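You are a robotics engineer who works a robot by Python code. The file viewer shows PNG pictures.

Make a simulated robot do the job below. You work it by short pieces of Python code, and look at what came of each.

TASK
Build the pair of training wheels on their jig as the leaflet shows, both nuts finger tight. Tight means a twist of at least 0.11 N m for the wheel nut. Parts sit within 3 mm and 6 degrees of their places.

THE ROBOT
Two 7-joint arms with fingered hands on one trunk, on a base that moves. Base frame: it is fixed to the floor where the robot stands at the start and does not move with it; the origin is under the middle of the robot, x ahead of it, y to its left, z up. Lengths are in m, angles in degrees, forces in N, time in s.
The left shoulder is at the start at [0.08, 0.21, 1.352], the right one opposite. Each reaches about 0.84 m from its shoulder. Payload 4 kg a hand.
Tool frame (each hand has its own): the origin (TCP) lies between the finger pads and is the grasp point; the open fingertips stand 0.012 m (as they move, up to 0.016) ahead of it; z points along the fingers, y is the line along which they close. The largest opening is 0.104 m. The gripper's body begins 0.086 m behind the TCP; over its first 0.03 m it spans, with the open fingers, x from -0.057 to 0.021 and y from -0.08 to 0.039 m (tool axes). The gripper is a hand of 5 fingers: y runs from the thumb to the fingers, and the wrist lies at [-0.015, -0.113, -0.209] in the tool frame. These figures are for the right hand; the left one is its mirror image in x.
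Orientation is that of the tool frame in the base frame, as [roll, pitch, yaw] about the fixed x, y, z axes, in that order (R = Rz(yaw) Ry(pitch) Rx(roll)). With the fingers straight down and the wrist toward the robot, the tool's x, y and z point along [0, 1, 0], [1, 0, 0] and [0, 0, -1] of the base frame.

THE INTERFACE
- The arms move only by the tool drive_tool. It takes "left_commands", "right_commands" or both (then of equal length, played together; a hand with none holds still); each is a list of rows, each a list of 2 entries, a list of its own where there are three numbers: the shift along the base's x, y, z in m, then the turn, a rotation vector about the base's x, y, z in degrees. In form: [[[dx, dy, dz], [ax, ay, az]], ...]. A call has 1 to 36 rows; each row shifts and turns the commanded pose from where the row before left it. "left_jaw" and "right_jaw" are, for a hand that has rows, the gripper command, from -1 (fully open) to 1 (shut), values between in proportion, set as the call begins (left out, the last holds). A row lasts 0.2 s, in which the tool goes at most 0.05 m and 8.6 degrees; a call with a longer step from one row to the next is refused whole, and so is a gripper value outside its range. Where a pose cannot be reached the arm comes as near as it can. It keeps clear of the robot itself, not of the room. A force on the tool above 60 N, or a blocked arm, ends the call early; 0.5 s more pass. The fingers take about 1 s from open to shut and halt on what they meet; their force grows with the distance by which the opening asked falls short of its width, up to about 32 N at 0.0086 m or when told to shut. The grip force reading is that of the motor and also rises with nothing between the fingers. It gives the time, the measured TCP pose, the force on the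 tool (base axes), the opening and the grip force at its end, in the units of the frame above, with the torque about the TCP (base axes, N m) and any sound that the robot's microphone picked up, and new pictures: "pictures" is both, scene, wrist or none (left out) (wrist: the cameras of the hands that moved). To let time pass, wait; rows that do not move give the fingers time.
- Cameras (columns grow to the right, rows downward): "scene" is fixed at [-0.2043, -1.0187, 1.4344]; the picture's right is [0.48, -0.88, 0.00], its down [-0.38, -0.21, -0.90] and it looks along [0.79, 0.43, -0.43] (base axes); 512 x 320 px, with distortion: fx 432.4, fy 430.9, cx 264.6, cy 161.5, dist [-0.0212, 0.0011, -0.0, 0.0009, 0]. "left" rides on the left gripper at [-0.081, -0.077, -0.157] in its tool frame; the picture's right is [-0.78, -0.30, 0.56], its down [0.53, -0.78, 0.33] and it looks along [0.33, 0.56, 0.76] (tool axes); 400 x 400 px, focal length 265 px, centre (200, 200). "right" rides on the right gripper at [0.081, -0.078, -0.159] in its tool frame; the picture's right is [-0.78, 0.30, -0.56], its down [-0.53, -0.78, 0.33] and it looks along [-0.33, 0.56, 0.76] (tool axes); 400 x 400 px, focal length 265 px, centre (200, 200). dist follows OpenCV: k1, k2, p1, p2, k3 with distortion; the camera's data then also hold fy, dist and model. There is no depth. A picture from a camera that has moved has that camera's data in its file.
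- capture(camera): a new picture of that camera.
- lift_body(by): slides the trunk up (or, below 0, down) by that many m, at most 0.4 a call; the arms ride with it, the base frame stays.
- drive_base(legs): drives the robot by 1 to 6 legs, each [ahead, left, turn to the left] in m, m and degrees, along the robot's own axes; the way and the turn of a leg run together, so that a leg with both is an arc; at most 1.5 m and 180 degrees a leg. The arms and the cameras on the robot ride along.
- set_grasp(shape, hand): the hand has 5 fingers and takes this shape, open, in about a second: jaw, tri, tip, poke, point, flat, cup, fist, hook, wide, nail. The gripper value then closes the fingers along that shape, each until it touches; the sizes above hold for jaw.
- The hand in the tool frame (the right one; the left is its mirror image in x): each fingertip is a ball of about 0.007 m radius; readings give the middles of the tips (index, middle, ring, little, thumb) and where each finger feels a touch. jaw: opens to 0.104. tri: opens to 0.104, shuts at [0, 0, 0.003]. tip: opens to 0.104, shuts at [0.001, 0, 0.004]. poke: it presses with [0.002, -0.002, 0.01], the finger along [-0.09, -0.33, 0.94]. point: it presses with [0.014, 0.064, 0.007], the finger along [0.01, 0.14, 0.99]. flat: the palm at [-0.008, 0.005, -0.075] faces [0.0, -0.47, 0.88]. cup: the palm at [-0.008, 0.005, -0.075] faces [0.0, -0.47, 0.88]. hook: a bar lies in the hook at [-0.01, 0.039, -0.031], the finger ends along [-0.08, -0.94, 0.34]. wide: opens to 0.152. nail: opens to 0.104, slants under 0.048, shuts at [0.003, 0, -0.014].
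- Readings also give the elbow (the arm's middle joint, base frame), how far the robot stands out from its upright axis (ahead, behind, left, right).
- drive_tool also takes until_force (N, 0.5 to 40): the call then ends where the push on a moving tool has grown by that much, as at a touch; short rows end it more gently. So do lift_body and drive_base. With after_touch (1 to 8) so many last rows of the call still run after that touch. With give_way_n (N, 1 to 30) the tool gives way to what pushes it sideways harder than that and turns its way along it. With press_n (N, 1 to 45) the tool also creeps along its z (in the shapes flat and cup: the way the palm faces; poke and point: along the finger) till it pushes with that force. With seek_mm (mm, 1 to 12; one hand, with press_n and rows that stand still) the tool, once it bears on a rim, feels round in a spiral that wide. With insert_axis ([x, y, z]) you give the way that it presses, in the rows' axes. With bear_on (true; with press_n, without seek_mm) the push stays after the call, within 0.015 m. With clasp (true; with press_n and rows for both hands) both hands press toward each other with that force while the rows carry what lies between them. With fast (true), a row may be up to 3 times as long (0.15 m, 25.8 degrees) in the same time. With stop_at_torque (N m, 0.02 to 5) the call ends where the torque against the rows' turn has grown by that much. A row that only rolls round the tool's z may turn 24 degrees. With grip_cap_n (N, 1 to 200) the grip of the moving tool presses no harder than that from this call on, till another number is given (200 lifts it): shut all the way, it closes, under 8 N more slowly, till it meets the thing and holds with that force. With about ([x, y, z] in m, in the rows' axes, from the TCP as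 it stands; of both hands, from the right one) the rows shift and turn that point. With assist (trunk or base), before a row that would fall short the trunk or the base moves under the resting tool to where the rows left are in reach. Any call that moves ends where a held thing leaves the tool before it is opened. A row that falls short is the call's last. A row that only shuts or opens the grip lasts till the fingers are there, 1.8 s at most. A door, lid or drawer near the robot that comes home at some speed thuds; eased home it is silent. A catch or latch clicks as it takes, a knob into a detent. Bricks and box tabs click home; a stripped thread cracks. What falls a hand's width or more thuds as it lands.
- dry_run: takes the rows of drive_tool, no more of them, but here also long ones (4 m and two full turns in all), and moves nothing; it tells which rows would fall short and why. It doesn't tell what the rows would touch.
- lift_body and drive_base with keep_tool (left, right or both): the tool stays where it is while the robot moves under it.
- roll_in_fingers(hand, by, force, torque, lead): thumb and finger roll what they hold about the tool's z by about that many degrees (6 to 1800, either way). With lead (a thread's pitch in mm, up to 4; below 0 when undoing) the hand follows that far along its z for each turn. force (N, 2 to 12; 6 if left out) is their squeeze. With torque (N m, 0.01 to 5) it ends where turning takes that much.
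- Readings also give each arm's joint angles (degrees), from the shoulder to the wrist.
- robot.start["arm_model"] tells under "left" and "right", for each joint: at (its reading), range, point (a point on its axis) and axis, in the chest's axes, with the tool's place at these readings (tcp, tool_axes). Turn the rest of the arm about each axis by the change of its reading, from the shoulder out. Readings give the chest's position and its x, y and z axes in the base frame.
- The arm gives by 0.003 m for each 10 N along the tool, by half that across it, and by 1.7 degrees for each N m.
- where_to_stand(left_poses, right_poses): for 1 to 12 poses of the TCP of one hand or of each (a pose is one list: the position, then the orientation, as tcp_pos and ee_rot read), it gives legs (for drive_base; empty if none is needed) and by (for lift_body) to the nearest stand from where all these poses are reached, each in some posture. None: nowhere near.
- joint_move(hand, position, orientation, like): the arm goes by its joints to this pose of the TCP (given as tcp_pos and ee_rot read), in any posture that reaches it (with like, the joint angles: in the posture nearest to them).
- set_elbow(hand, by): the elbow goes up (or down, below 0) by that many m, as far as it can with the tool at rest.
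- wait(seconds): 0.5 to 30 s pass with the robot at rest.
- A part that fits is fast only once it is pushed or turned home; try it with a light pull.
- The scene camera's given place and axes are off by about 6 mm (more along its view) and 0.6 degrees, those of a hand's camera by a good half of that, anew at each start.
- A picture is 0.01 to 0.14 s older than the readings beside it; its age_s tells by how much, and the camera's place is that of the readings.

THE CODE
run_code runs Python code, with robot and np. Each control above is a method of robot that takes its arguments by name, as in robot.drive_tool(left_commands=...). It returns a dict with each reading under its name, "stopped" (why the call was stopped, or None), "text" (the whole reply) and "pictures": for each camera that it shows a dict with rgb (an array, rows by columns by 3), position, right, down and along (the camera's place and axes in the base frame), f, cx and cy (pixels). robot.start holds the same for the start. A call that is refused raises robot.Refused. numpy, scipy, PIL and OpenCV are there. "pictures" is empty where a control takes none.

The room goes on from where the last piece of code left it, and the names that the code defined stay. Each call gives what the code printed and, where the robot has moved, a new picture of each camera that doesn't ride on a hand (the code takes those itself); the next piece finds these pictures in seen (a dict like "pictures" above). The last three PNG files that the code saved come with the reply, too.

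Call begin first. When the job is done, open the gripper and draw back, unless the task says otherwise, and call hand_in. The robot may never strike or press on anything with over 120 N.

Request:
begin()

```text
The code runs in /workdir/runs/start0.
t: 0.0
left_tcp_pos: [0.5269, -0.0627, 1.0601]
left_ee_rot: [-179.9, -0.1, 90.1]
left_ft_force: [-0.5, -0.6, -0.5]
left_moment: [0.03, 0.01, -0.02]
left_opening: 0.1037
left_finger_force: 0.1
left_shape: jaw
left_fingertips: [[-0.0061, 0.0572, 0.0032], [0.0117, 0.059, 0.0037], [0.0282, 0.0607, -0.001], [0.0428, 0.057, -0.0193], [0.0002, -0.0589, 0.0021]]
left_joint angles: [-32.4, 38.4, -8.1, 81.8, -17.8, -90.4, 35.2]
left_elbow: [0.2254, 0.1188, 1.1048]
right_tcp_pos: [0.3268, -0.3698, 1.0921]
right_ee_rot: [-179.9, -0.1, 90.0]
right_ft_force: [0.4, 0.8, 1.0]
right_moment: [0.0, -0.01, 0.01]
right_opening: 0.1035
right_finger_force: 0.0
right_shape: jaw
right_fingertips: [[0.0052, 0.0576, 0.003], [-0.0113, 0.0589, 0.0037], [-0.0271, 0.059, 0.0001], [-0.043, 0.0575, -0.0193], [0.0003, -0.0589, 0.0021]]
right_joint angles: [39.0, 13.3, 14.9, 128.8, 28.8, -115.2, -35.6]
right_elbow: [0.1224, -0.2369, 1.0541]
trunk travel left (down, up): [-0.727, 0.113]
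robot x, y, heading: [-0.002, 0.0015, -0.1]
stands out: [0.604, 0.27, 0.298, 0.434]
chest position: [0.003, -0.0009, 1.352]
chest axes: [[1.0, 0.0, -0.002], [0.0, 1.0, 0.0011], [0.002, -0.0011, 1.0]]
at 0 s; pictures: scene
```

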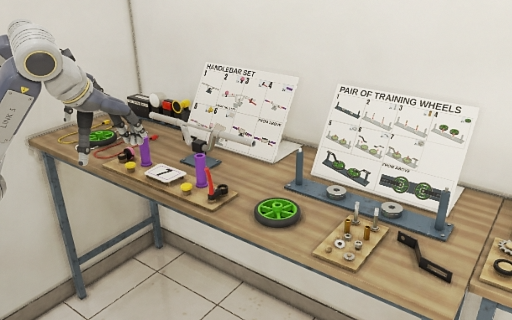

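```python
from PIL import Image
import cv2, json
def save(p,name,scale=2,crop=None):
    im=p['rgb'] if isinstance(p,dict) else p
    if crop: im=im[crop[1]:crop[3],crop[0]:crop[2]]
    im=cv2.resize(np.ascontiguousarray(im),None,fx=scale,fy=scale,interpolation=cv2.INTER_CUBIC)
    Image.fromarray(im).save(name)
print(robot.start.keys())
r=robot.capture(camera='scene'); print(r['text']); s=r['pictures']['scene']
print({k:v for k,v in s.items() if k!='rgb'})
save(s,'scene.png',3)
for c in ['left','right']:
    r=robot.capture(camera=c); p=r['pictures'][c]; save(p,c+'.png',2)
    print({k:v for k,v in p.items() if k!='rgb'})
print(robot.start['arm_model'])
```

```text
dict_keys(['stopped', 'text', 't', 'left_tcp_pos', 'left_ee_rot', 'left_ft_force', 'left_moment', 'left_opening', 'left_finger_force', 'left_shape', 'left_fingertips', 'left_joint angles', 'left_elbow', 'right_tcp_pos', 'right_ee_rot', 'right_ft_force', 'right_moment', 'right_opening', 'right_finger_force', 'right_shape', 'right_fingertips', 'right_joint angles', 'right_elbow', 'trunk travel left (down, up)', 'robot x, y, heading', 'stands out', 'chest position', 'chest axes', 'pictures', 'arm_model'])
taken
{'position': array([-0.2043, -1.0187,  1.4344]), 'right': array([ 0.4819, -0.8762,  0.    ]), 'down': array([-0.3788, -0.2083, -0.9017]), 'along': array([ 0.7901,  0.4345, -0.4323]), 'f': 432.4, 'cx': 264.6, 'cy': 161.5, 'fy': 430.9, 'dist': array([-0.0212,  0.0011, -0.    ,  0.0009,  0.    ]), 'model': 'radial', 'age_s': 0.107}
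{'position': array([ 0.4513, -0.1442,  1.2169]), 'right': array([-0.2961, -0.7757, -0.5573]), 'down': array([-0.7775,  0.5348, -0.331 ]), 'along': array([ 0.5548,  0.3353, -0.7615]), 'f': 264.9, 'cx': 200.0, 'cy': 200.0, 'age_s': 0.08}
{'position': array([ 0.2489, -0.2892,  1.2518]), 'right': array([ 0.2961, -0.777 ,  0.5555]), 'down': array([-0.7779, -0.5337, -0.3319]), 'along': array([ 0.5543, -0.3338, -0.7624]), 'f': 264.9, 'cx': 200.0, 'cy': 200.0, 'age_s': 0.089}
{'left': {'at': [-32.38, 38.43, -8.1, 81.78, -17.81, -90.37, 35.18], 'range': [[-107.0, 107.0], [-66.0, 124.0], [-147.0, 147.0], [2.0, 147.0], [-164.0, 164.0], [-115.0, 115.0], [-172.0, 172.0]], 'point': [[0.0771, 0.2115, 0.07], [0.0773, 0.2115, 0.0], [0.1246, 0.1814, -0.0703], [0.2237, 0.122, -0.2469], [0.2771, 0.0718, -0.1817], [0.4092, -0.0457, -0.0799], [0.4514, -0.0457, -0.1357]], 'axis': [[-0.002, 0.0011, 1.0], [-0.5355, -0.8445, -0.0002], [-0.5266, 0.3337, 0.7819], [-0.6232, -0.7771, -0.088], [-0.6476, 0.5758, -0.499], [-0.4592, -0.8176, -0.3474], [-0.6038, 0.0004, 0.7971]], 'slides': [False, False, False, False, False, False, False], 'tcp': [0.5232, -0.0608, -0.2889], 'tool_axes': [[-0.0001, 1.0, -0.0006], [1.0, 0.0001, 0.0025], [0.0025, -0.0006, -1.0]]}, 'right': {'at': [39.04, 13.29, 14.89, 128.79, 28.84, -115.15, -35.57], 'range': [[-107.0, 107.0], [-66.0, 124.0], [-147.0, 147.0], [2.0, 147.0], [-164.0, 164.0], [-115.0, 115.0], [-172.0, 172.0]], 'point': [[0.0771, -0.2085, 0.0705], [0.0773, -0.2085, 0.0005], [0.0935, -0.2217, -0.0871], [0.1201, -0.2365, -0.2958], [0.1418, -0.2747, -0.2082], [0.209, -0.382, -0.0482], [0.2513, -0.3821, -0.104]], 'axis': [[0.002, -0.0011, -1.0], [-0.6299, -0.7767, -0.0004], [0.1806, -0.1459, -0.9727], [-0.8029, -0.5931, -0.0601], [0.3297, -0.5258, 0.7841], [-0.4638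, -0.8136, -0.3506], [0.6042, -0.001, -0.7969]], 'slides': [False, False, False, False, False, False, False], 'tcp': [0.3231, -0.3673, -0.2571], 'tool_axes': [[0.0003, 1.0, -0.0011], [1.0, -0.0003, 0.0029], [0.0029, -0.0011, -1.0]]}}
at 0 s; pictures: scene.png, left.png, right.png
```

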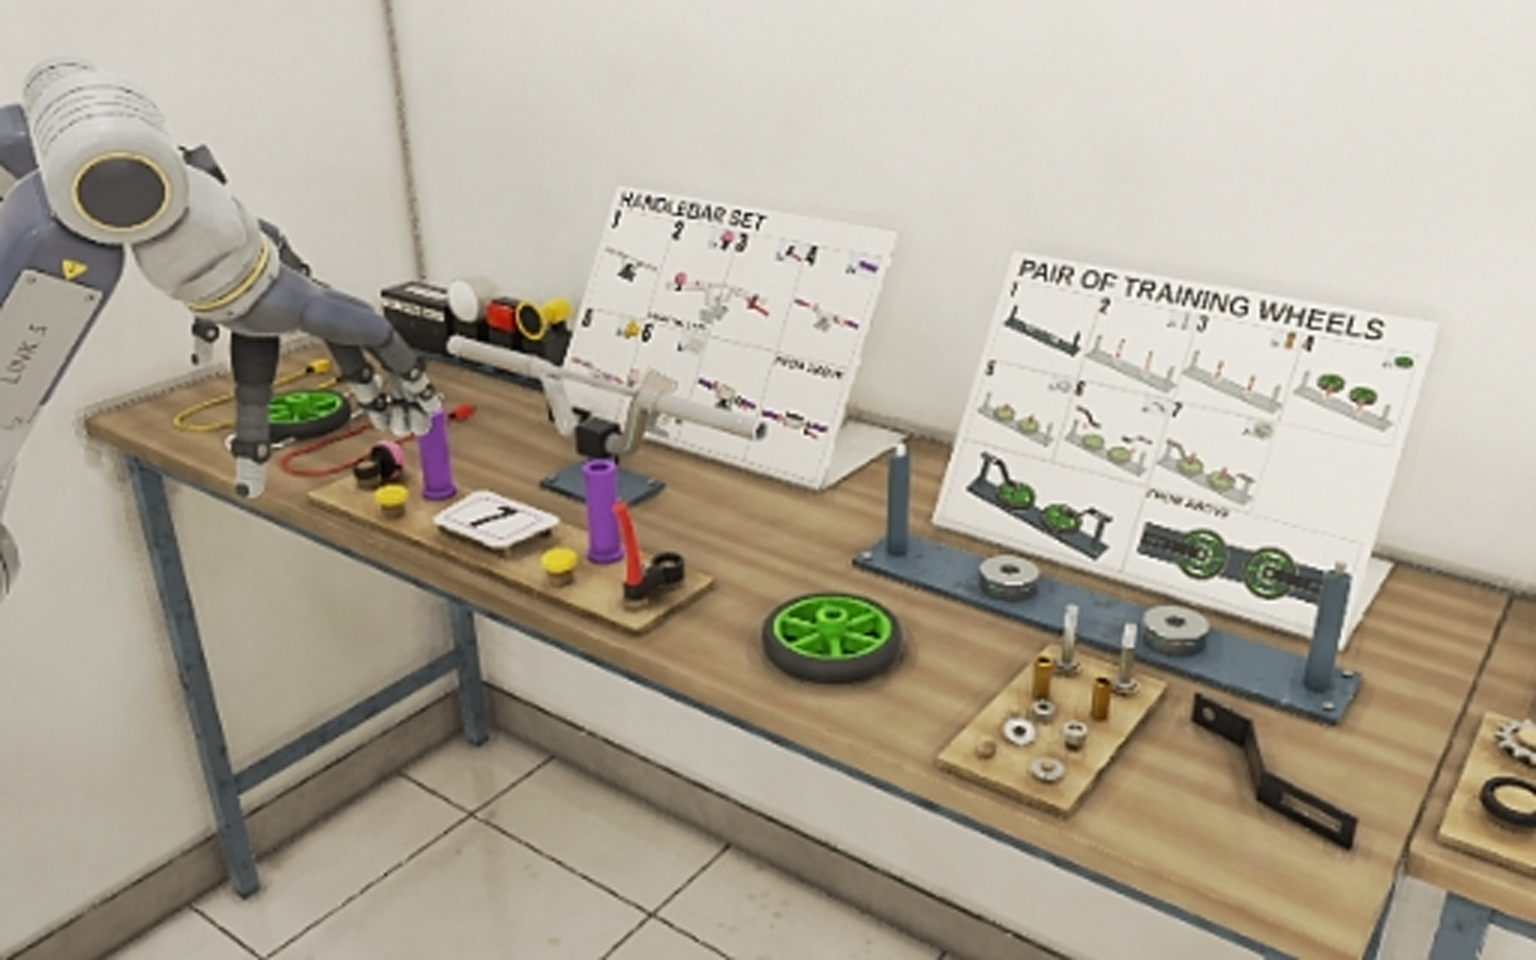

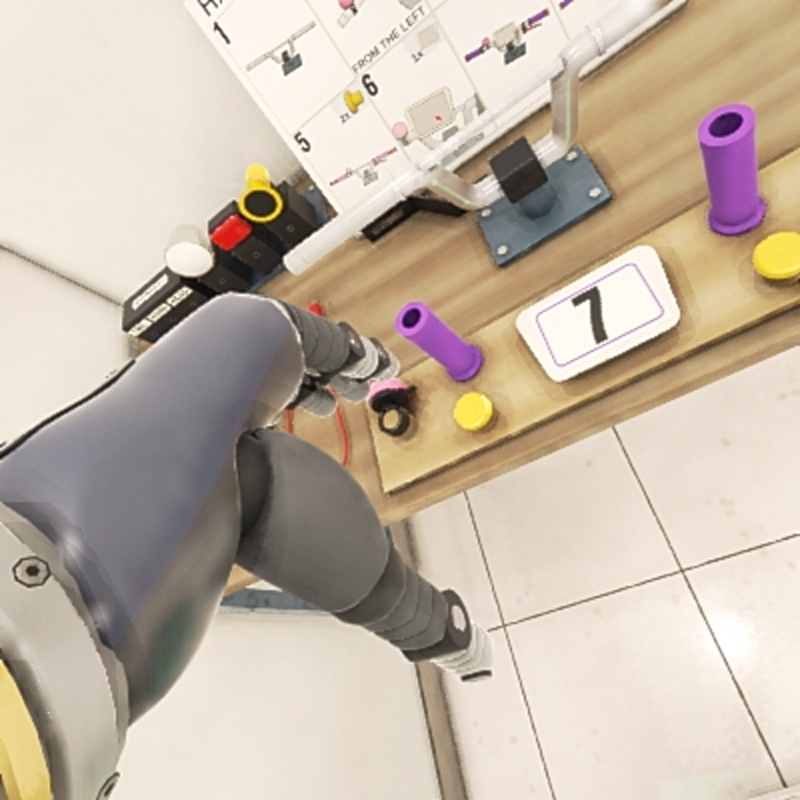

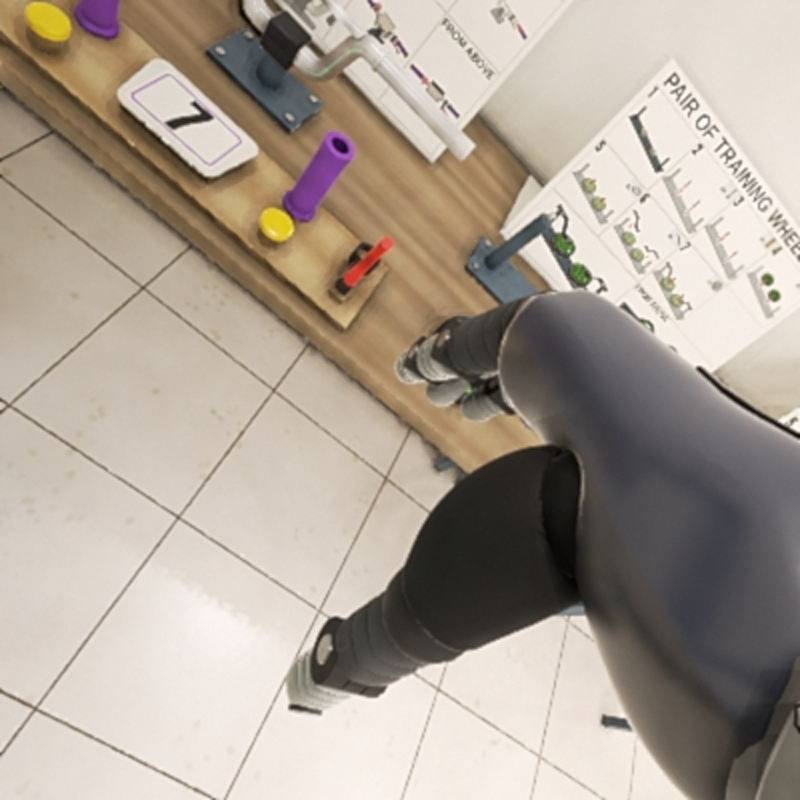

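```python
from scipy.spatial.transform import Rotation as Rot
np.set_printoptions(precision=4,suppress=True)
def ray(p,u,v):
    fy=p.get('fy',p['f'])
    if 'dist' in p and p['dist'] is not None:
        K=np.array([[p['f'],0,p['cx']],[0,fy,p['cy']],[0,0,1]])
        x,y=cv2.undistortPoints(np.array([[[u,v]]],float),K,np.array(p['dist'],float))[0,0]
    else: x,y=(u-p['cx'])/p['f'],(v-p['cy'])/fy
    d=x*np.array(p['right'])+y*np.array(p['down'])+np.array(p['along'])
    return np.array(p['position'],float),d/np.linalg.norm(d)
def onz(p,u,v,z):
    o,d=ray(p,u,v); return o+d*(z-o[2])/d[2]
def tri(*obs):
    A=np.zeros((3,3));b=np.zeros(3);rs=[]
    for p,u,v in obs:
        o,d=ray(p,u,v);M=np.eye(3)-np.outer(d,d);A+=M;b+=M@o;rs.append((o,M))
    X=np.linalg.solve(A,b)
    return X,[float(np.linalg.norm(M@(X-o))) for o,M in rs]
def proj(p,X):
    X=np.asarray(X,float);d=X-np.array(p['position'])
    z=d@np.array(p['along']);x=d@np.array(p['right'])/z;y=d@np.array(p['down'])/z
    if 'dist' in p and p['dist'] is not None:
        k1,k2,p1,p2,k3=p['dist'];r2=x*x+y*y;k=1+k1*r2+k2*r2**2+k3*r2**3
        x,y=x*k+2*p1*x*y+p2*(r2+2*x*x),y*k+p1*(r2+2*y*y)+2*p2*x*y
    return np.stack([p['cx']+p['f']*x,p['cy']+p.get('fy',p['f'])*y],-1)
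def cap(c): return robot.capture(camera=c)['pictures'][c]
S0=cap('scene');L0=cap('left');R0=cap('right')
# purple grip top, yellow cap, 7
print(tri((S0,600/3,467/3),(L0,727/2,124/2),(R0,340/2,146/2)))
print(tri((S0,560/3,560/3),(L0,782/2,255/2),(R0,276/2,223/2)))
print(tri((S0,391/3,495/3),(L0,474/2,410/2),(R0,48/2,21/2)))
print(tri((S0,645/3,634/3),(R0,346/2,330/2)))
print(tri((S0,900/3,447/3),(R0,549/2,217/2)))
```

```text
(array([ 0.7219, -0.2878,  0.8963]), [0.0024264845414474286, 0.003467424936709863, 0.004602450076877552])
(array([ 0.6593, -0.2793,  0.8191]), [0.002672396067343858, 0.0033852695283054105, 0.004842815206740437])
(array([ 0.6864, -0.0275,  0.8208]), [0.0037959110758986436, 0.005440533890838628, 0.008835787531778912])
(array([ 0.6289, -0.4009,  0.7849]), [0.0019462828955420929, 0.0019462828955423277])
(array([ 0.877 , -0.5442,  0.9116]), [0.00034782306344623316, 0.0003478230634462172])
at 0 s; pictures: none, as the robot has not moved
```

```python
def ortho(p,z,xr,yr,res=0.001,name=None,grid=0.05,marks=()):
    # image: up = +x, left = +y
    xs=np.arange(xr[1],xr[0],-res);ys=np.arange(yr[1],yr[0],-res)
    X,Y=np.meshgrid(xs,ys,indexing='ij')
    P=np.stack([X,Y,np.full_like(X,z)],-1)
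    uv=proj(p,P).astype(np.float32)
    bad=((P-np.array(p['position']))@np.array(p['along']))<=0.01
    uv[bad]=-10
    im=cv2.remap(np.ascontiguousarray(p['rgb']),uv[...,0]-PO,uv[...,1]-PO,cv2.INTER_CUBIC)
    if grid:
        for gx in np.arange(np.ceil(xr[0]/grid)*grid,xr[1],grid):
            r=int(round((xr[1]-gx)/res));ov=im.copy();cv2.line(ov,(0,r),(im.shape[1],r),(0,255,255),1);im=cv2.addWeighted(ov,0.35,im,0.65,0);cv2.putText(im,'%.3f'%gx,(2,r-2),0,0.4,(255,0,0),1)
        for gy in np.arange(np.ceil(yr[0]/grid)*grid,yr[1],grid):
            c=int(round((yr[1]-gy)/res));ov=im.copy();cv2.line(ov,(c,0),(c,im.shape[0]),(0,255,255),1);im=cv2.addWeighted(ov,0.35,im,0.65,0);cv2.putText(im,'%.3f'%gy,(c+2,12),0,0.4,(255,0,0),1)
    for m in marks:
        c=(int(round((yr[1]-m[1])/res)),int(round((xr[1]-m[0])/res)))
        if len(m)>2: cv2.circle(im,c,int(round(m[2]/res)),(255,0,255),1,cv2.LINE_AA)
        cv2.drawMarker(im,c,(255,0,255),0,8,1)
    if name: Image.fromarray(im).save(name)
    return im
PO=0.0
ortho(S0,0.78,(0.5,1.2),(-1.2,0.6),0.0012,'o.png',0.1)
save(S0,'leaf.png',7,(305,78,485,222))
```

```text
at 0 s; pictures: o.png, leaf.png
```

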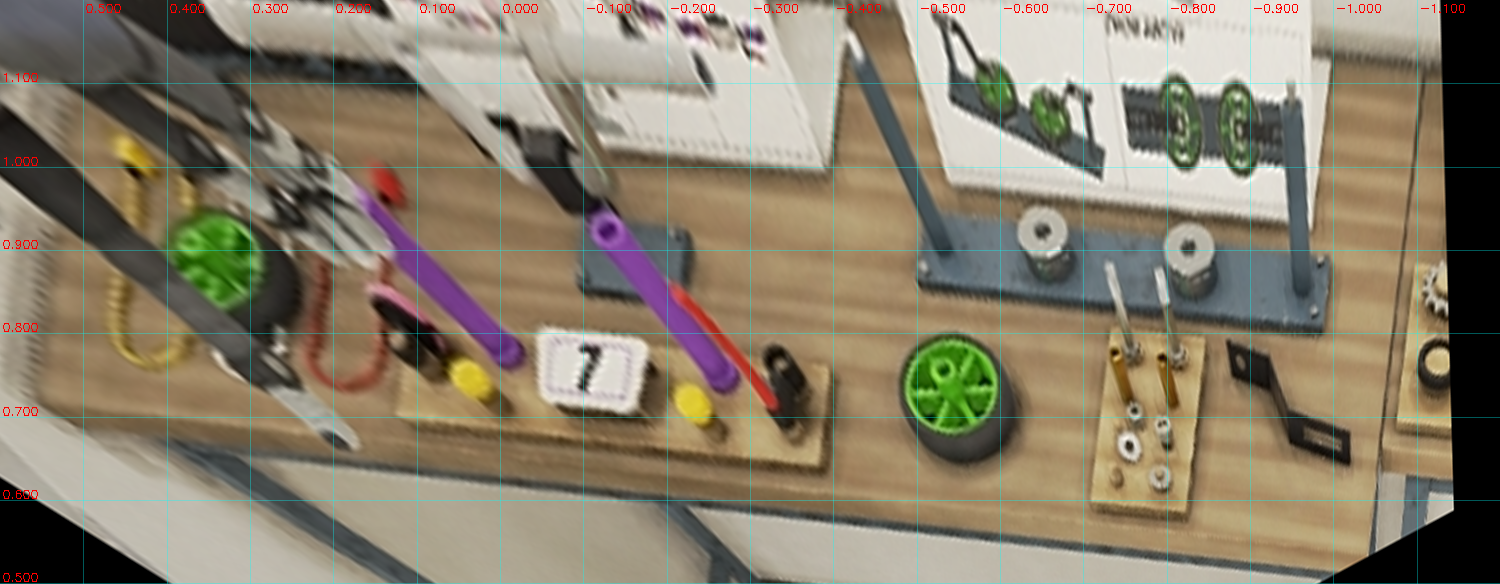

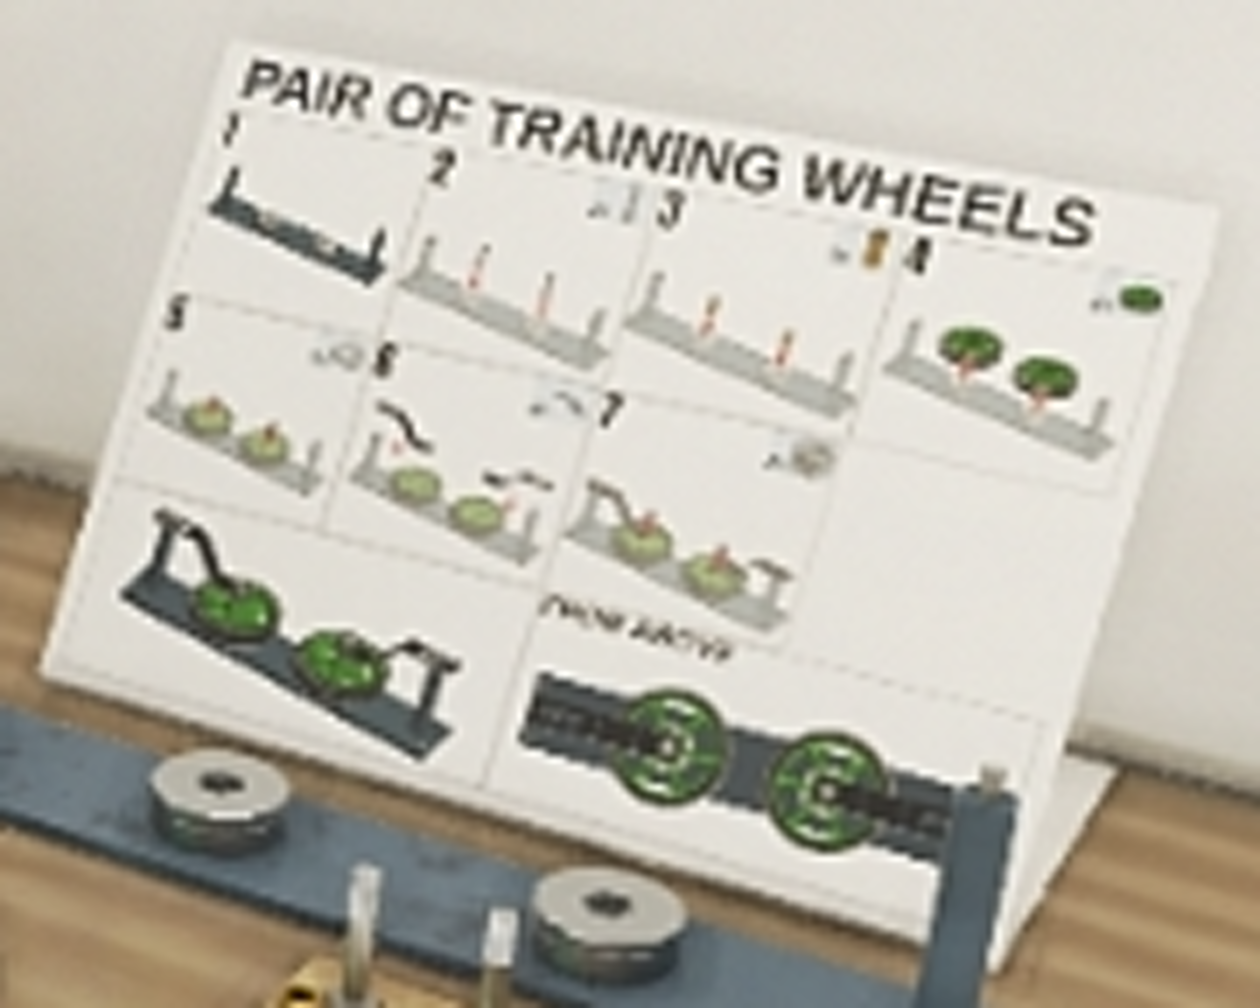

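```python
ST=dict(robot.start)
def upd(r):
    for k,v in r.items():
        if k not in('pictures','text'): ST[k]=v
    return r
def pose(h): return np.array(ST[h+'_tcp_pos'],float),Rot.from_euler('xyz',ST[h+'_ee_rot'],degrees=True)
def Rdown(yaw=0):  # yaw: heading of tool y (thumb->fingers) in base
    return Rot.from_euler('xyz',[180,0,90+yaw],degrees=True)
def rows_to(h,pos=None,R=None,step=0.03,astep=6,nmin=1,start=None):
    p0,R0_=start if start else pose(h)
    d=np.zeros(3) if pos is None else np.array(pos,float)-p0
    rv=np.zeros(3) if R is None else (R*R0_.inv()).as_rotvec(degrees=True)
    n=int(max(nmin,np.ceil(np.linalg.norm(d)/step),np.ceil(np.linalg.norm(rv)/astep)))
    return [[list(map(float,d/n)),list(map(float,rv/n))] for _ in range(n)]
Z=[[0,0,0],[0,0,0]]
def brief(h,r=None):
    s='%s t=%.1f pos %s rot %s F %s M %s open %.4f grip %.1f'%(h,ST['t'],np.array(ST[h+'_tcp_pos']),ST[h+'_ee_rot'],ST[h+'_ft_force'],ST[h+'_moment'],ST[h+'_opening'],ST[h+'_finger_force'])
    if r is not None and r.get('stopped'): s+=' STOP: '+str(r['stopped'])
    print(s)
    if r is not None:
        for l in r['text'].split('\n'):
            k=l.split(':')[0]
            if k not in BASEKEYS and l.strip(): print('   >',l)
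BASEKEYS=set(robot.start.keys())
def drive(h,rows,jaw=None,quiet=False,**kw):
    a={h+'_commands':rows}
    if jaw is not None: a[h+'_jaw']=float(jaw)
    r=upd(robot.drive_tool(**a,**kw))
    if not quiet or r.get('stopped'): brief(h,r)
    return r
def move(h,pos=None,R=None,jaw=None,step=0.03,astep=6,nmin=1,quiet=False,**kw):
    rows=rows_to(h,pos,R,step,astep,nmin)
    for i in range(0,len(rows),36):
        r=drive(h,rows[i:i+36],jaw,quiet=quiet,**kw)
        if r.get('stopped'): break
    return r
def dry(h,pos=None,R=None):
    r=robot.dry_run(**{h+'_commands':rows_to(h,pos,R,0.05,8)[:36]}); print(r['text']); return r
dry('left',[0.55,0.3,1.12],Rdown(0))
```

```text
every row is in reach
left fingertips at the last pose, as now bent (base frame): [[0.608, 0.294, 1.118], [0.609, 0.311, 1.117], [0.61, 0.328, 1.121], [0.607, 0.343, 1.14], [0.491, 0.3, 1.119]]
at 0 s; pictures: scene
```

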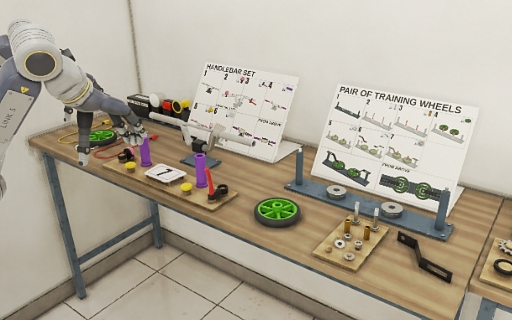

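```python
move('left',[0.56,0.12,1.12],Rdown(0))
L1=cap('left');save(L1,'a.png',2)
move('left',[0.56,0.33,1.12],Rdown(0))
L2=cap('left');save(L2,'b.png',2)
```

```text
left t=1.9 pos [0.5597 0.1216 1.1202] rot [-179.9, 0.0, 90.1] F [0.3, -0.1, -0.8] M [0.01, 0.01, -0.01] open 0.1037 grip 0.1
   > left joints allow a turn about the tool's z of: [140.0, -130.0]
left t=4.4 pos [0.561  0.328  1.1208] rot [-179.9, -0.1, 90.1] F [0.2, 0.4, 0.2] M [0.02, 0.02, -0.02] open 0.1037 grip 0.0
   > left joints allow a turn about the tool's z of: [120.0, -150.0]
at 4 s; pictures: scene, a.png, b.png
```

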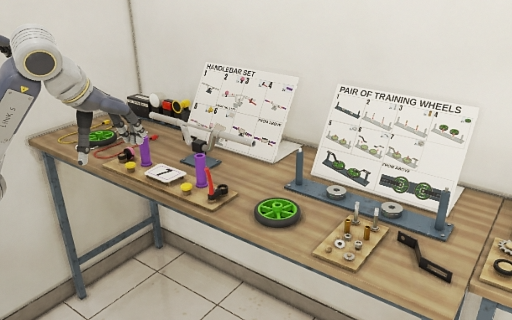

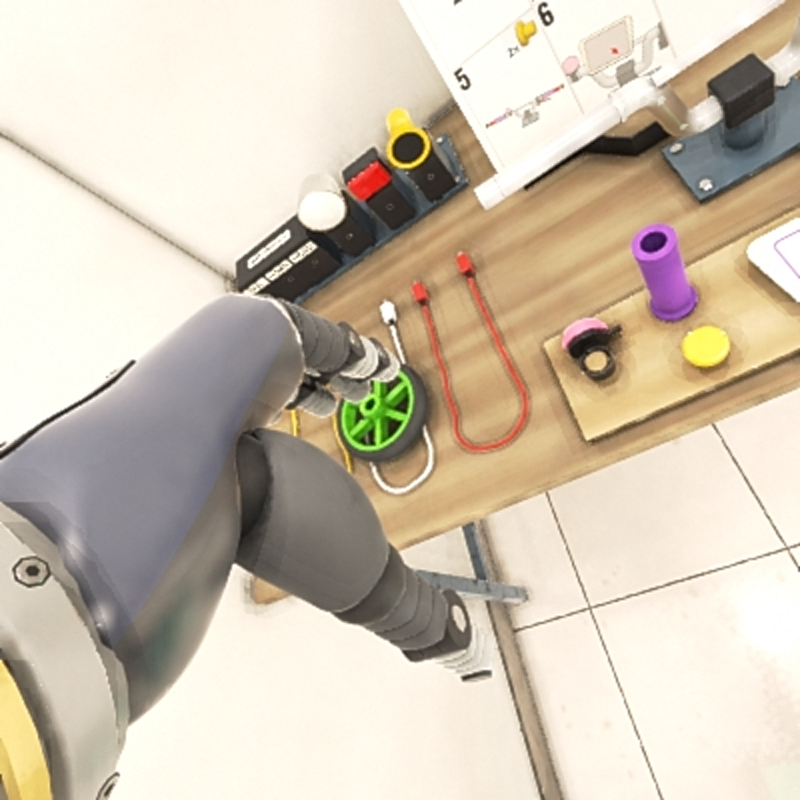

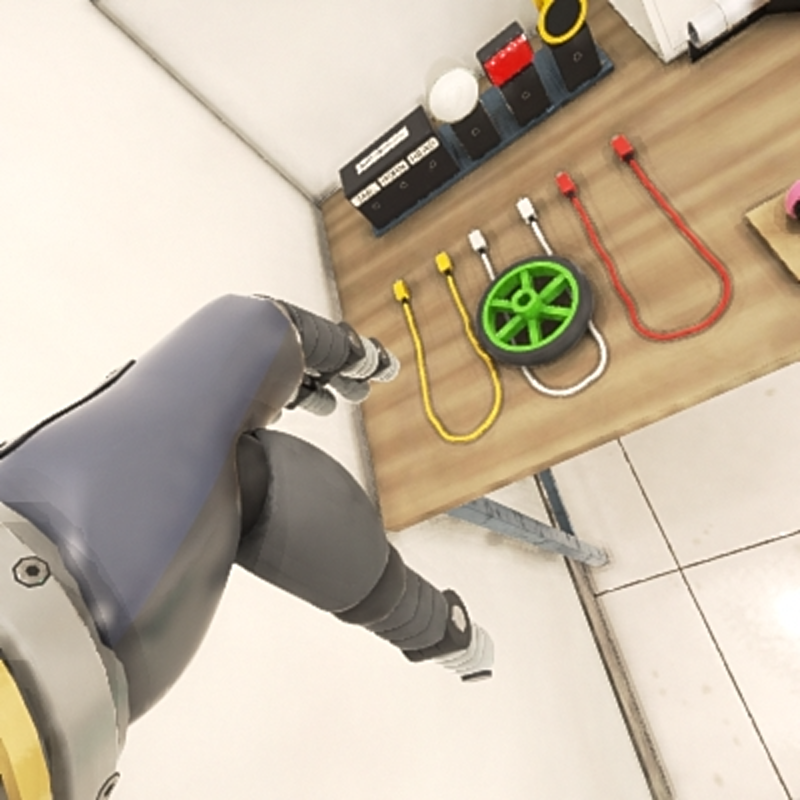

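```python
move('left',[0.42,0.2,1.15],Rdown(0))
move('right',[0.3,-0.5,1.15],Rdown(-75))
R1=cap('right');save(R1,'a.png',2)
print(ST['stands out'])
ortho(L2,0.78,(0.6,1.2),(-0.1,0.65),0.0008,'b.png',0.05)
```

```text
left t=6.8 pos [0.4174 0.2005 1.1513] rot [179.7, 0.1, 89.9] F [0.3, 0.6, -0.3] M [0.04, 0.02, 0.0] open 0.1036 grip 0.1
   > left joints allow a turn about the tool's z of: [220.0, -10.0]
right t=10.3 pos [ 0.3003 -0.4992  1.1499] rot [-179.9, 0.2, 15.2] F [0.3, 0.2, -0.3] M [-0.02, 0.03, 0.0] open 0.1035 grip 0.1
   > right joints allow a turn about the tool's z of: [190.0, -150.0]
[0.495, 0.27, 0.382, 0.578]
at 10 s; pictures: scene, a.png, b.png
```

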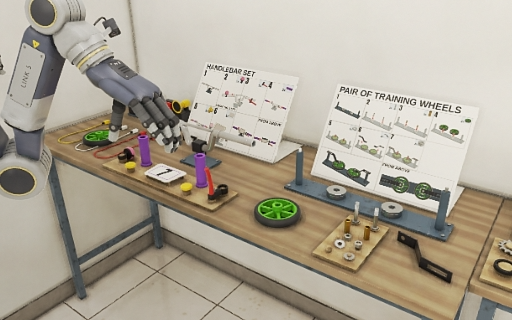

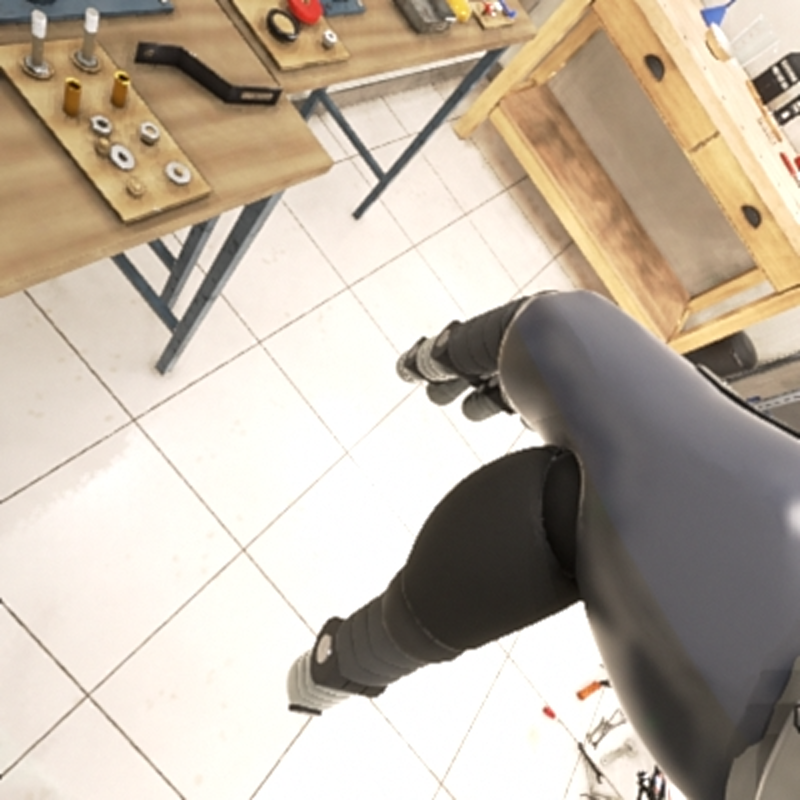

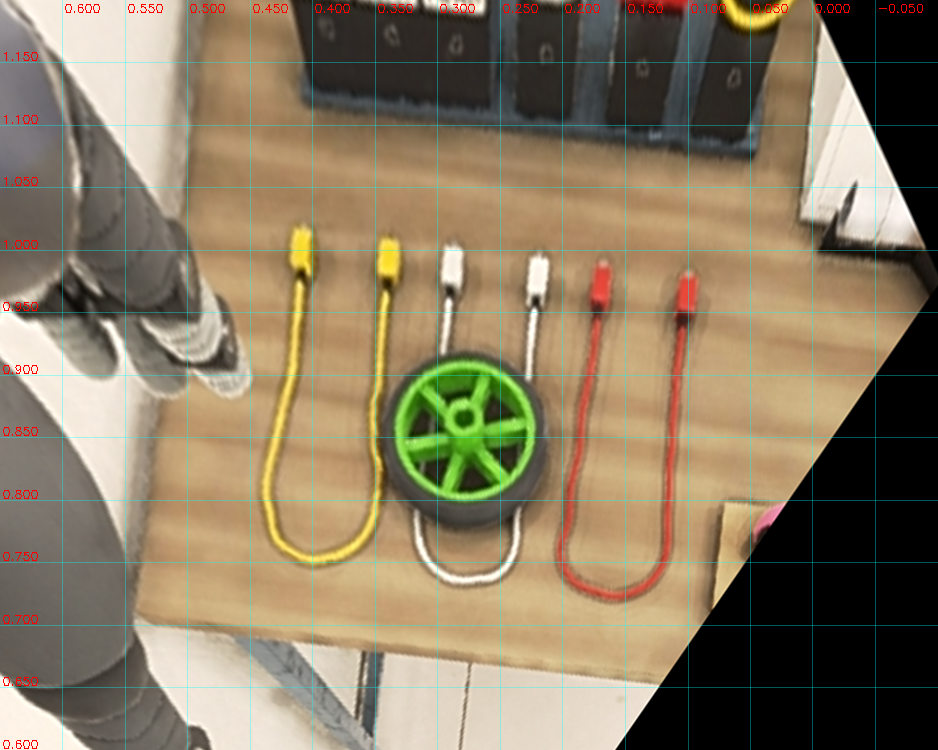

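```python
for u,v in [(548,712),(590,690),(585,760),(650,790),(165,372),(358,218),(680,345)]: print(onz(R1,u/2,v/2,0))
move('right',[0.35,-0.3,1.15],Rdown(0))
print(ST['stands out'])
```

```text
[-0.9406 -1.0651  0.    ]
[-1.0834 -1.2304  0.    ]
[-1.1419 -1.038   0.    ]
[-1.4613 -1.1263  0.    ]
[ 0.563  -0.9847  0.    ]
[ 0.588  -1.9097  0.    ]
[-1.0371 -3.2871  0.    ]
right t=13.9 pos [ 0.3478 -0.3015  1.1506] rot [179.9, -0.1, 89.7] F [-0.9, 0.7, 0.2] M [-0.02, 0.04, 0.01] open 0.1035 grip 0.0
   > right joints allow a turn about the tool's z of: [250.0, -80.0]
[0.495, 0.27, 0.382, 0.364]
at 14 s; pictures: scene
```

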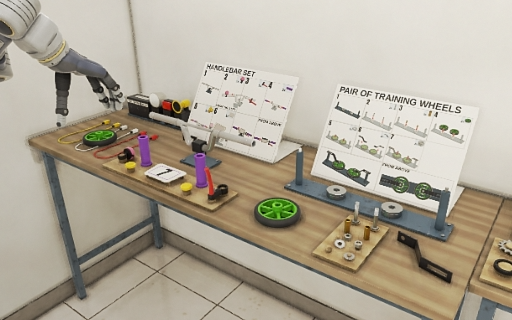

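```python
r=upd(robot.drive_base(legs=[[0.03,-0.66,0],[0,0,-5.8],[0.12,0,0]])); print(r['text'])
```

```text
t: 19.8
left_tcp_pos: [0.588, -0.5258, 1.1505]
left_ee_rot: [179.8, 0.1, 83.9]
left_ft_force: [1.3, 0.2, 0.0]
left_moment: [0.0, -0.01, 0.04]
left_opening: 0.1036
left_finger_force: 0.1
left_shape: jaw
left_fingertips: [[-0.0061, 0.0572, 0.0032], [0.0117, 0.059, 0.0037], [0.0282, 0.0607, -0.001], [0.0428, 0.057, -0.0193], [0.0002, -0.0589, 0.0021]]
left_joint angles: [38.3, 34.5, -41.2, 129.1, 21.0, -115.0, 21.0]
left_elbow: [0.3785, -0.3869, 1.0973]
right_tcp_pos: [0.4641, -1.019, 1.1487]
right_ee_rot: [180.0, -0.2, 83.8]
right_ft_force: [-0.5, 0.0, 0.6]
right_moment: [-0.04, 0.02, 0.02]
right_opening: 0.1038
right_finger_force: 0.0
right_shape: jaw
right_fingertips: [[0.0052, 0.0576, 0.003], [-0.0113, 0.0589, 0.0037], [-0.0271, 0.059, 0.0001], [-0.043, 0.0575, -0.0193], [0.0003, -0.0589, 0.0021]]
right_joint angles: [-30.3, 68.3, 78.8, 136.7, -41.4, -115.7, -84.9]
right_elbow: [0.4524, -0.7689, 1.2374]
trunk travel left (down, up): [-0.729, 0.111]
robot x, y, heading: [0.1542, -0.6798, -6.1]
stands out: [0.496, 0.27, 0.382, 0.364]
chest position: [0.1537, -0.683, 1.3539]
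chest axes: [[0.9946, -0.1041, -0.003], [0.1041, 0.9946, -0.0004], [0.003, 0.0001, 1.0]]
at 20 s; pictures: scene
```

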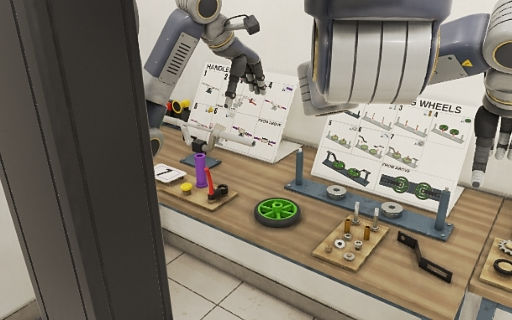

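```python
TY=-5.9
def Rt(yaw=0,pitch=0,roll=0):
    # yaw relative to the bench; pitch>0 tips fingers away from wrist (toward tool y)
    return Rdown(TY+yaw)*Rot.from_euler('x',-pitch,degrees=True)*Rot.from_euler('y',roll,degrees=True)
print(Rt(0,25).as_matrix())
move('left',[0.52,-0.42,1.15],Rt(0))
dry('right',[0.78,-0.84,1.04],Rt(0,25))
move('right',[0.78,-0.84,1.04],Rt(0,25))
R2=cap('right');save(R2,'a.png',3)
```

```text
[[ 0.1028  0.9015  0.4204]
 [ 0.9947 -0.0932 -0.0434]
 [-0.      0.4226 -0.9063]]
left t=21.3 pos [ 0.5191 -0.4211  1.1516] rot [179.7, 0.3, 83.8] F [-1.0, -0.7, 0.3] M [-0.01, -0.03, 0.02] open 0.1036 grip 0.0
   > left joints allow a turn about the tool's z of: [190.0, -30.0]
every row is in reach
right fingertips at the last pose, as now bent (base frame): [[0.835, -0.84, 1.062], [0.834, -0.857, 1.062], [0.831, -0.874, 1.065], [0.82, -0.888, 1.082], [0.728, -0.835, 1.013]]
right t=24.4 pos [ 0.7802 -0.8391  1.0406] rot [155.0, 0.0, 83.9] F [-0.4, -0.1, -0.8] M [0.04, -0.03, 0.0] open 0.1038 grip 0.1
   > right joints allow a turn about the tool's z of: [330.0, -180.0]
at 24 s; pictures: scene, a.png
```

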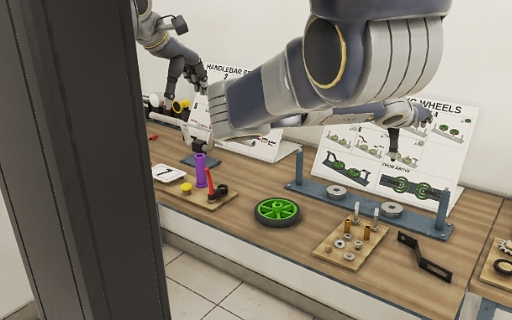

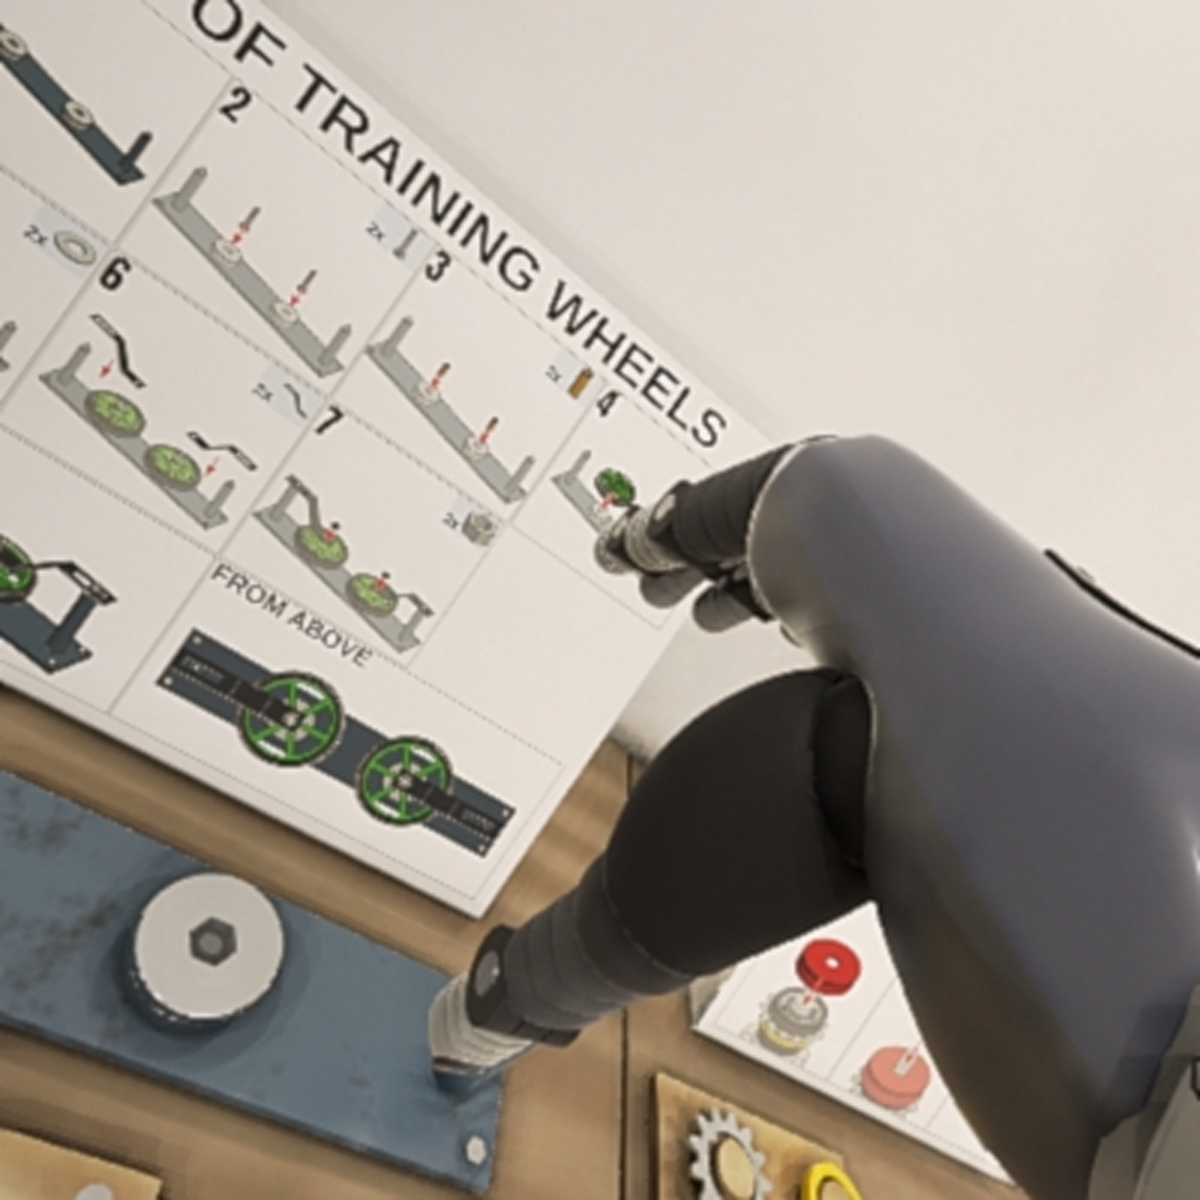

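```python
move('right',[0.80,-0.70,1.04],Rt(0,25))
R3=cap('right');save(R3,'a.png',3)
move('right',[0.80,-0.74,1.0],Rt(0,10))
R4=cap('right');save(R4,'b.png',3)
```

```text
right t=26.0 pos [ 0.8018 -0.6991  1.0401] rot [155.0, 0.0, 84.0] F [0.0, 0.3, 0.5] M [-0.02, 0.01, -0.01] open 0.1038 grip 0.1
   > right joints allow a turn about the tool's z of: [80.0, -130.0]
right t=27.4 pos [ 0.7982 -0.739   0.9998] rot [169.6, 0.2, 84.2] F [-0.6, -0.5, -0.4] M [0.0, 0.02, 0.02] open 0.1038 grip 0.0
   > right joints allow a turn about the tool's z of: [70.0, -100.0]
at 27 s; pictures: scene, a.png, b.png
```

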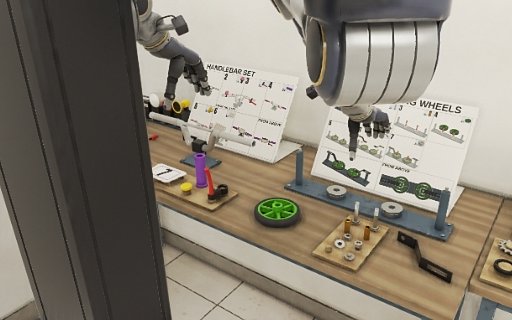

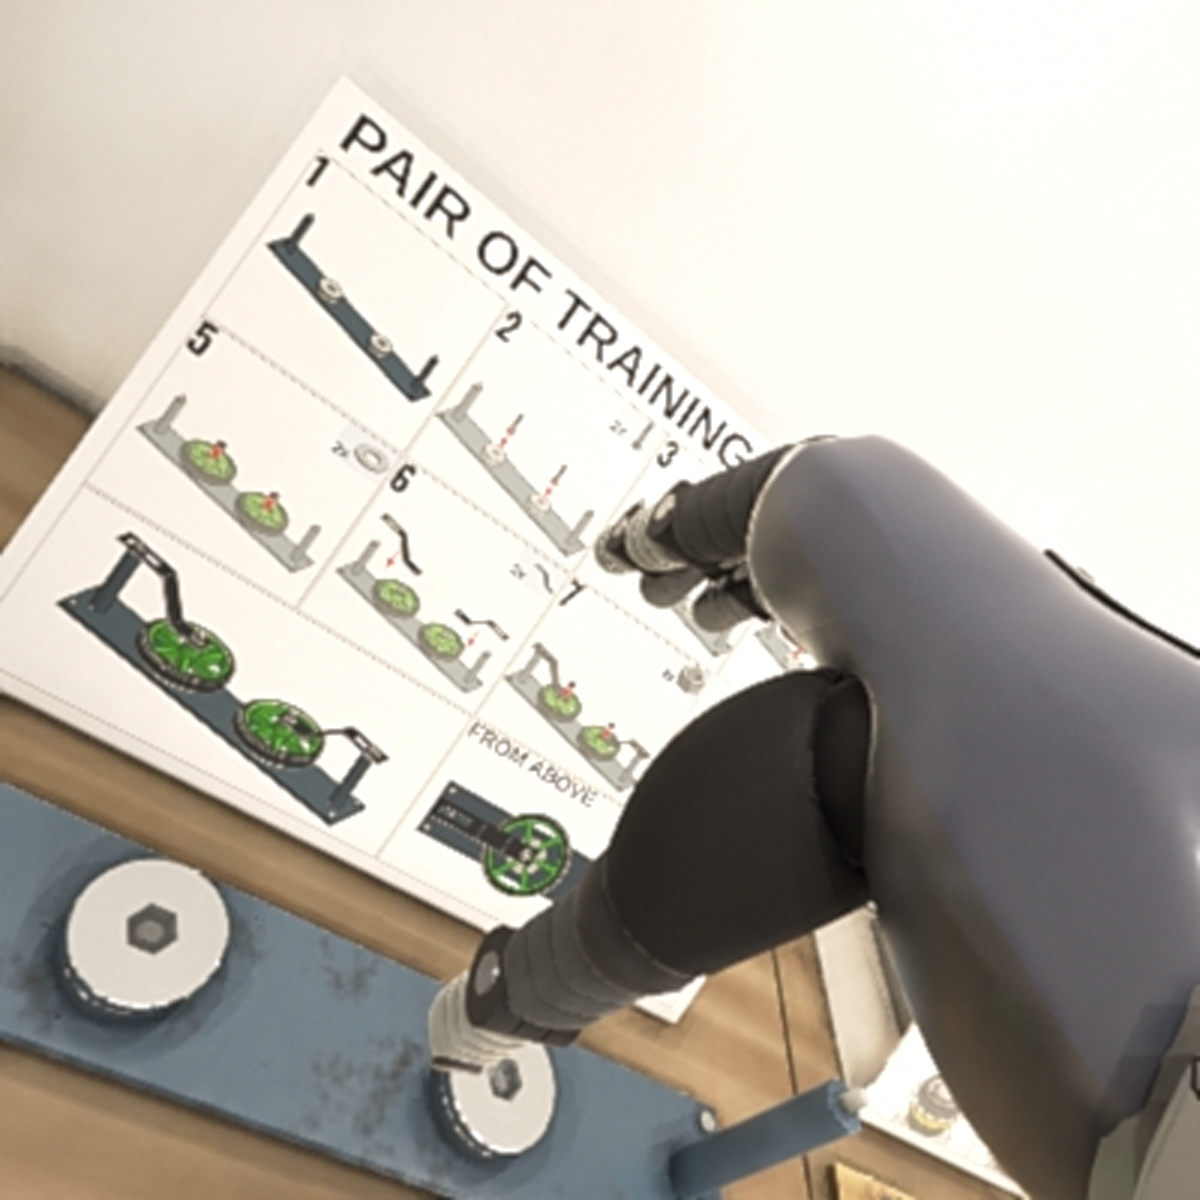

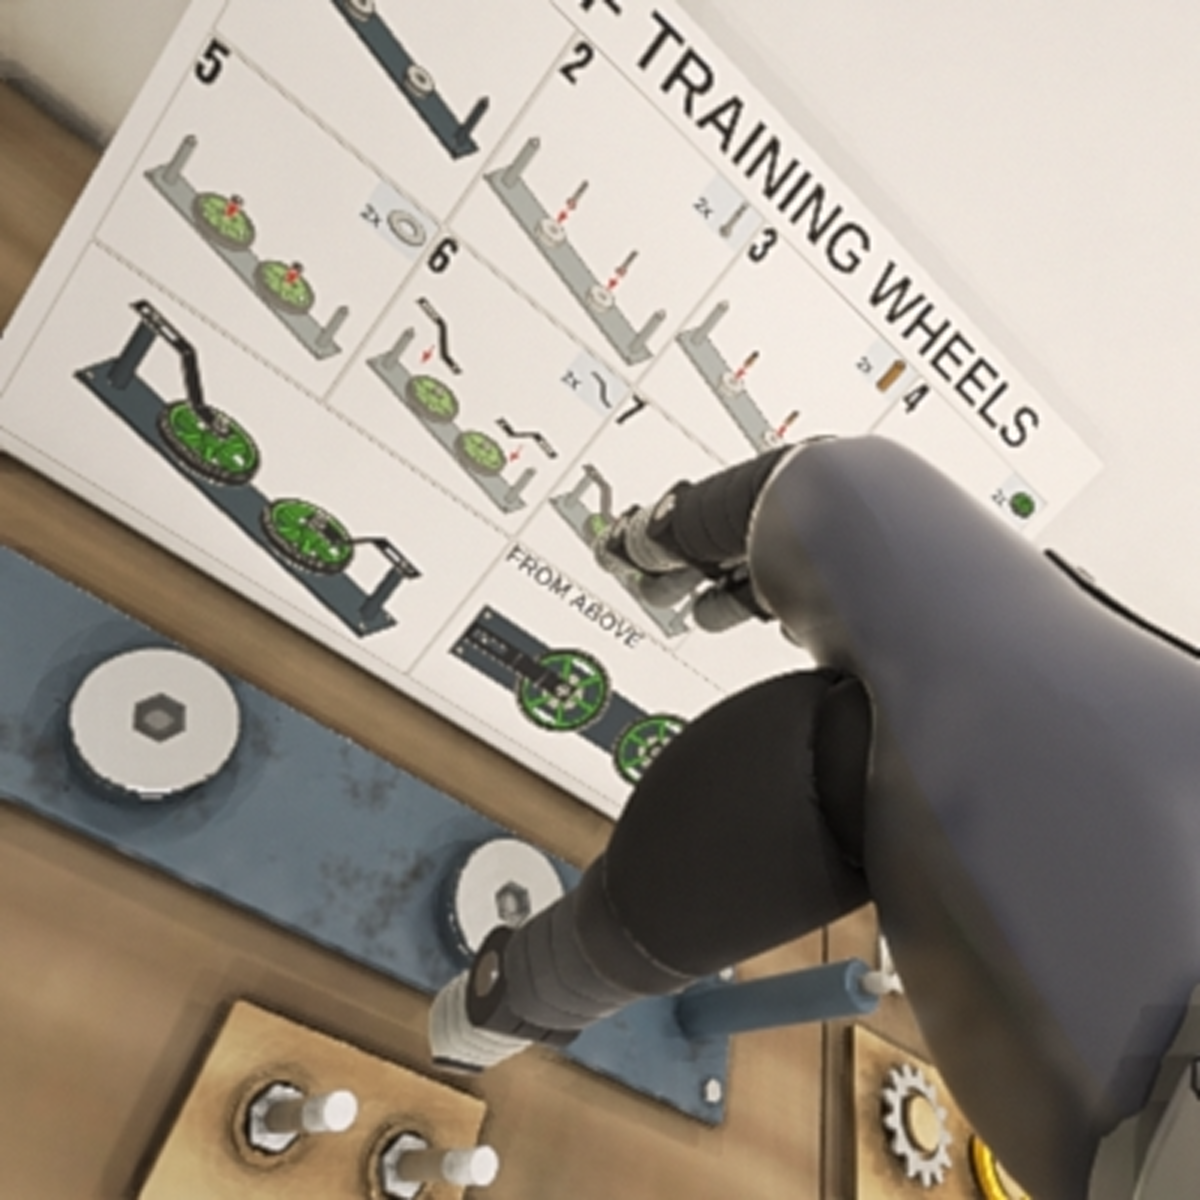

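```python
save(R4,'a.png',8,(10,85,160,225))
move('right',[0.70,-0.80,0.97],Rt(0,0))
R5=cap('right');save(R5,'b.png',3)
move('right',[0.63,-0.88,0.95],Rt(0,0))
R6=cap('right');save(R6,'c.png',3)
```

```text
right t=28.7 pos [ 0.6994 -0.7993  0.9706] rot [179.9, 0.1, 84.4] F [-0.7, 0.4, 0.4] M [-0.01, -0.02, -0.01] open 0.1038 grip 0.1
   > right joints allow a turn about the tool's z of: [10.0, -130.0]
right t=30.1 pos [ 0.6299 -0.8809  0.9485] rot [-179.8, -0.1, 83.8] F [-0.1, -0.4, 0.5] M [0.01, -0.01, -0.01] open 0.1038 grip 0.0
   > right joints allow a turn about the tool's z of: [40.0, -160.0]
at 30 s; pictures: scene, a.png, b.png, c.png
```

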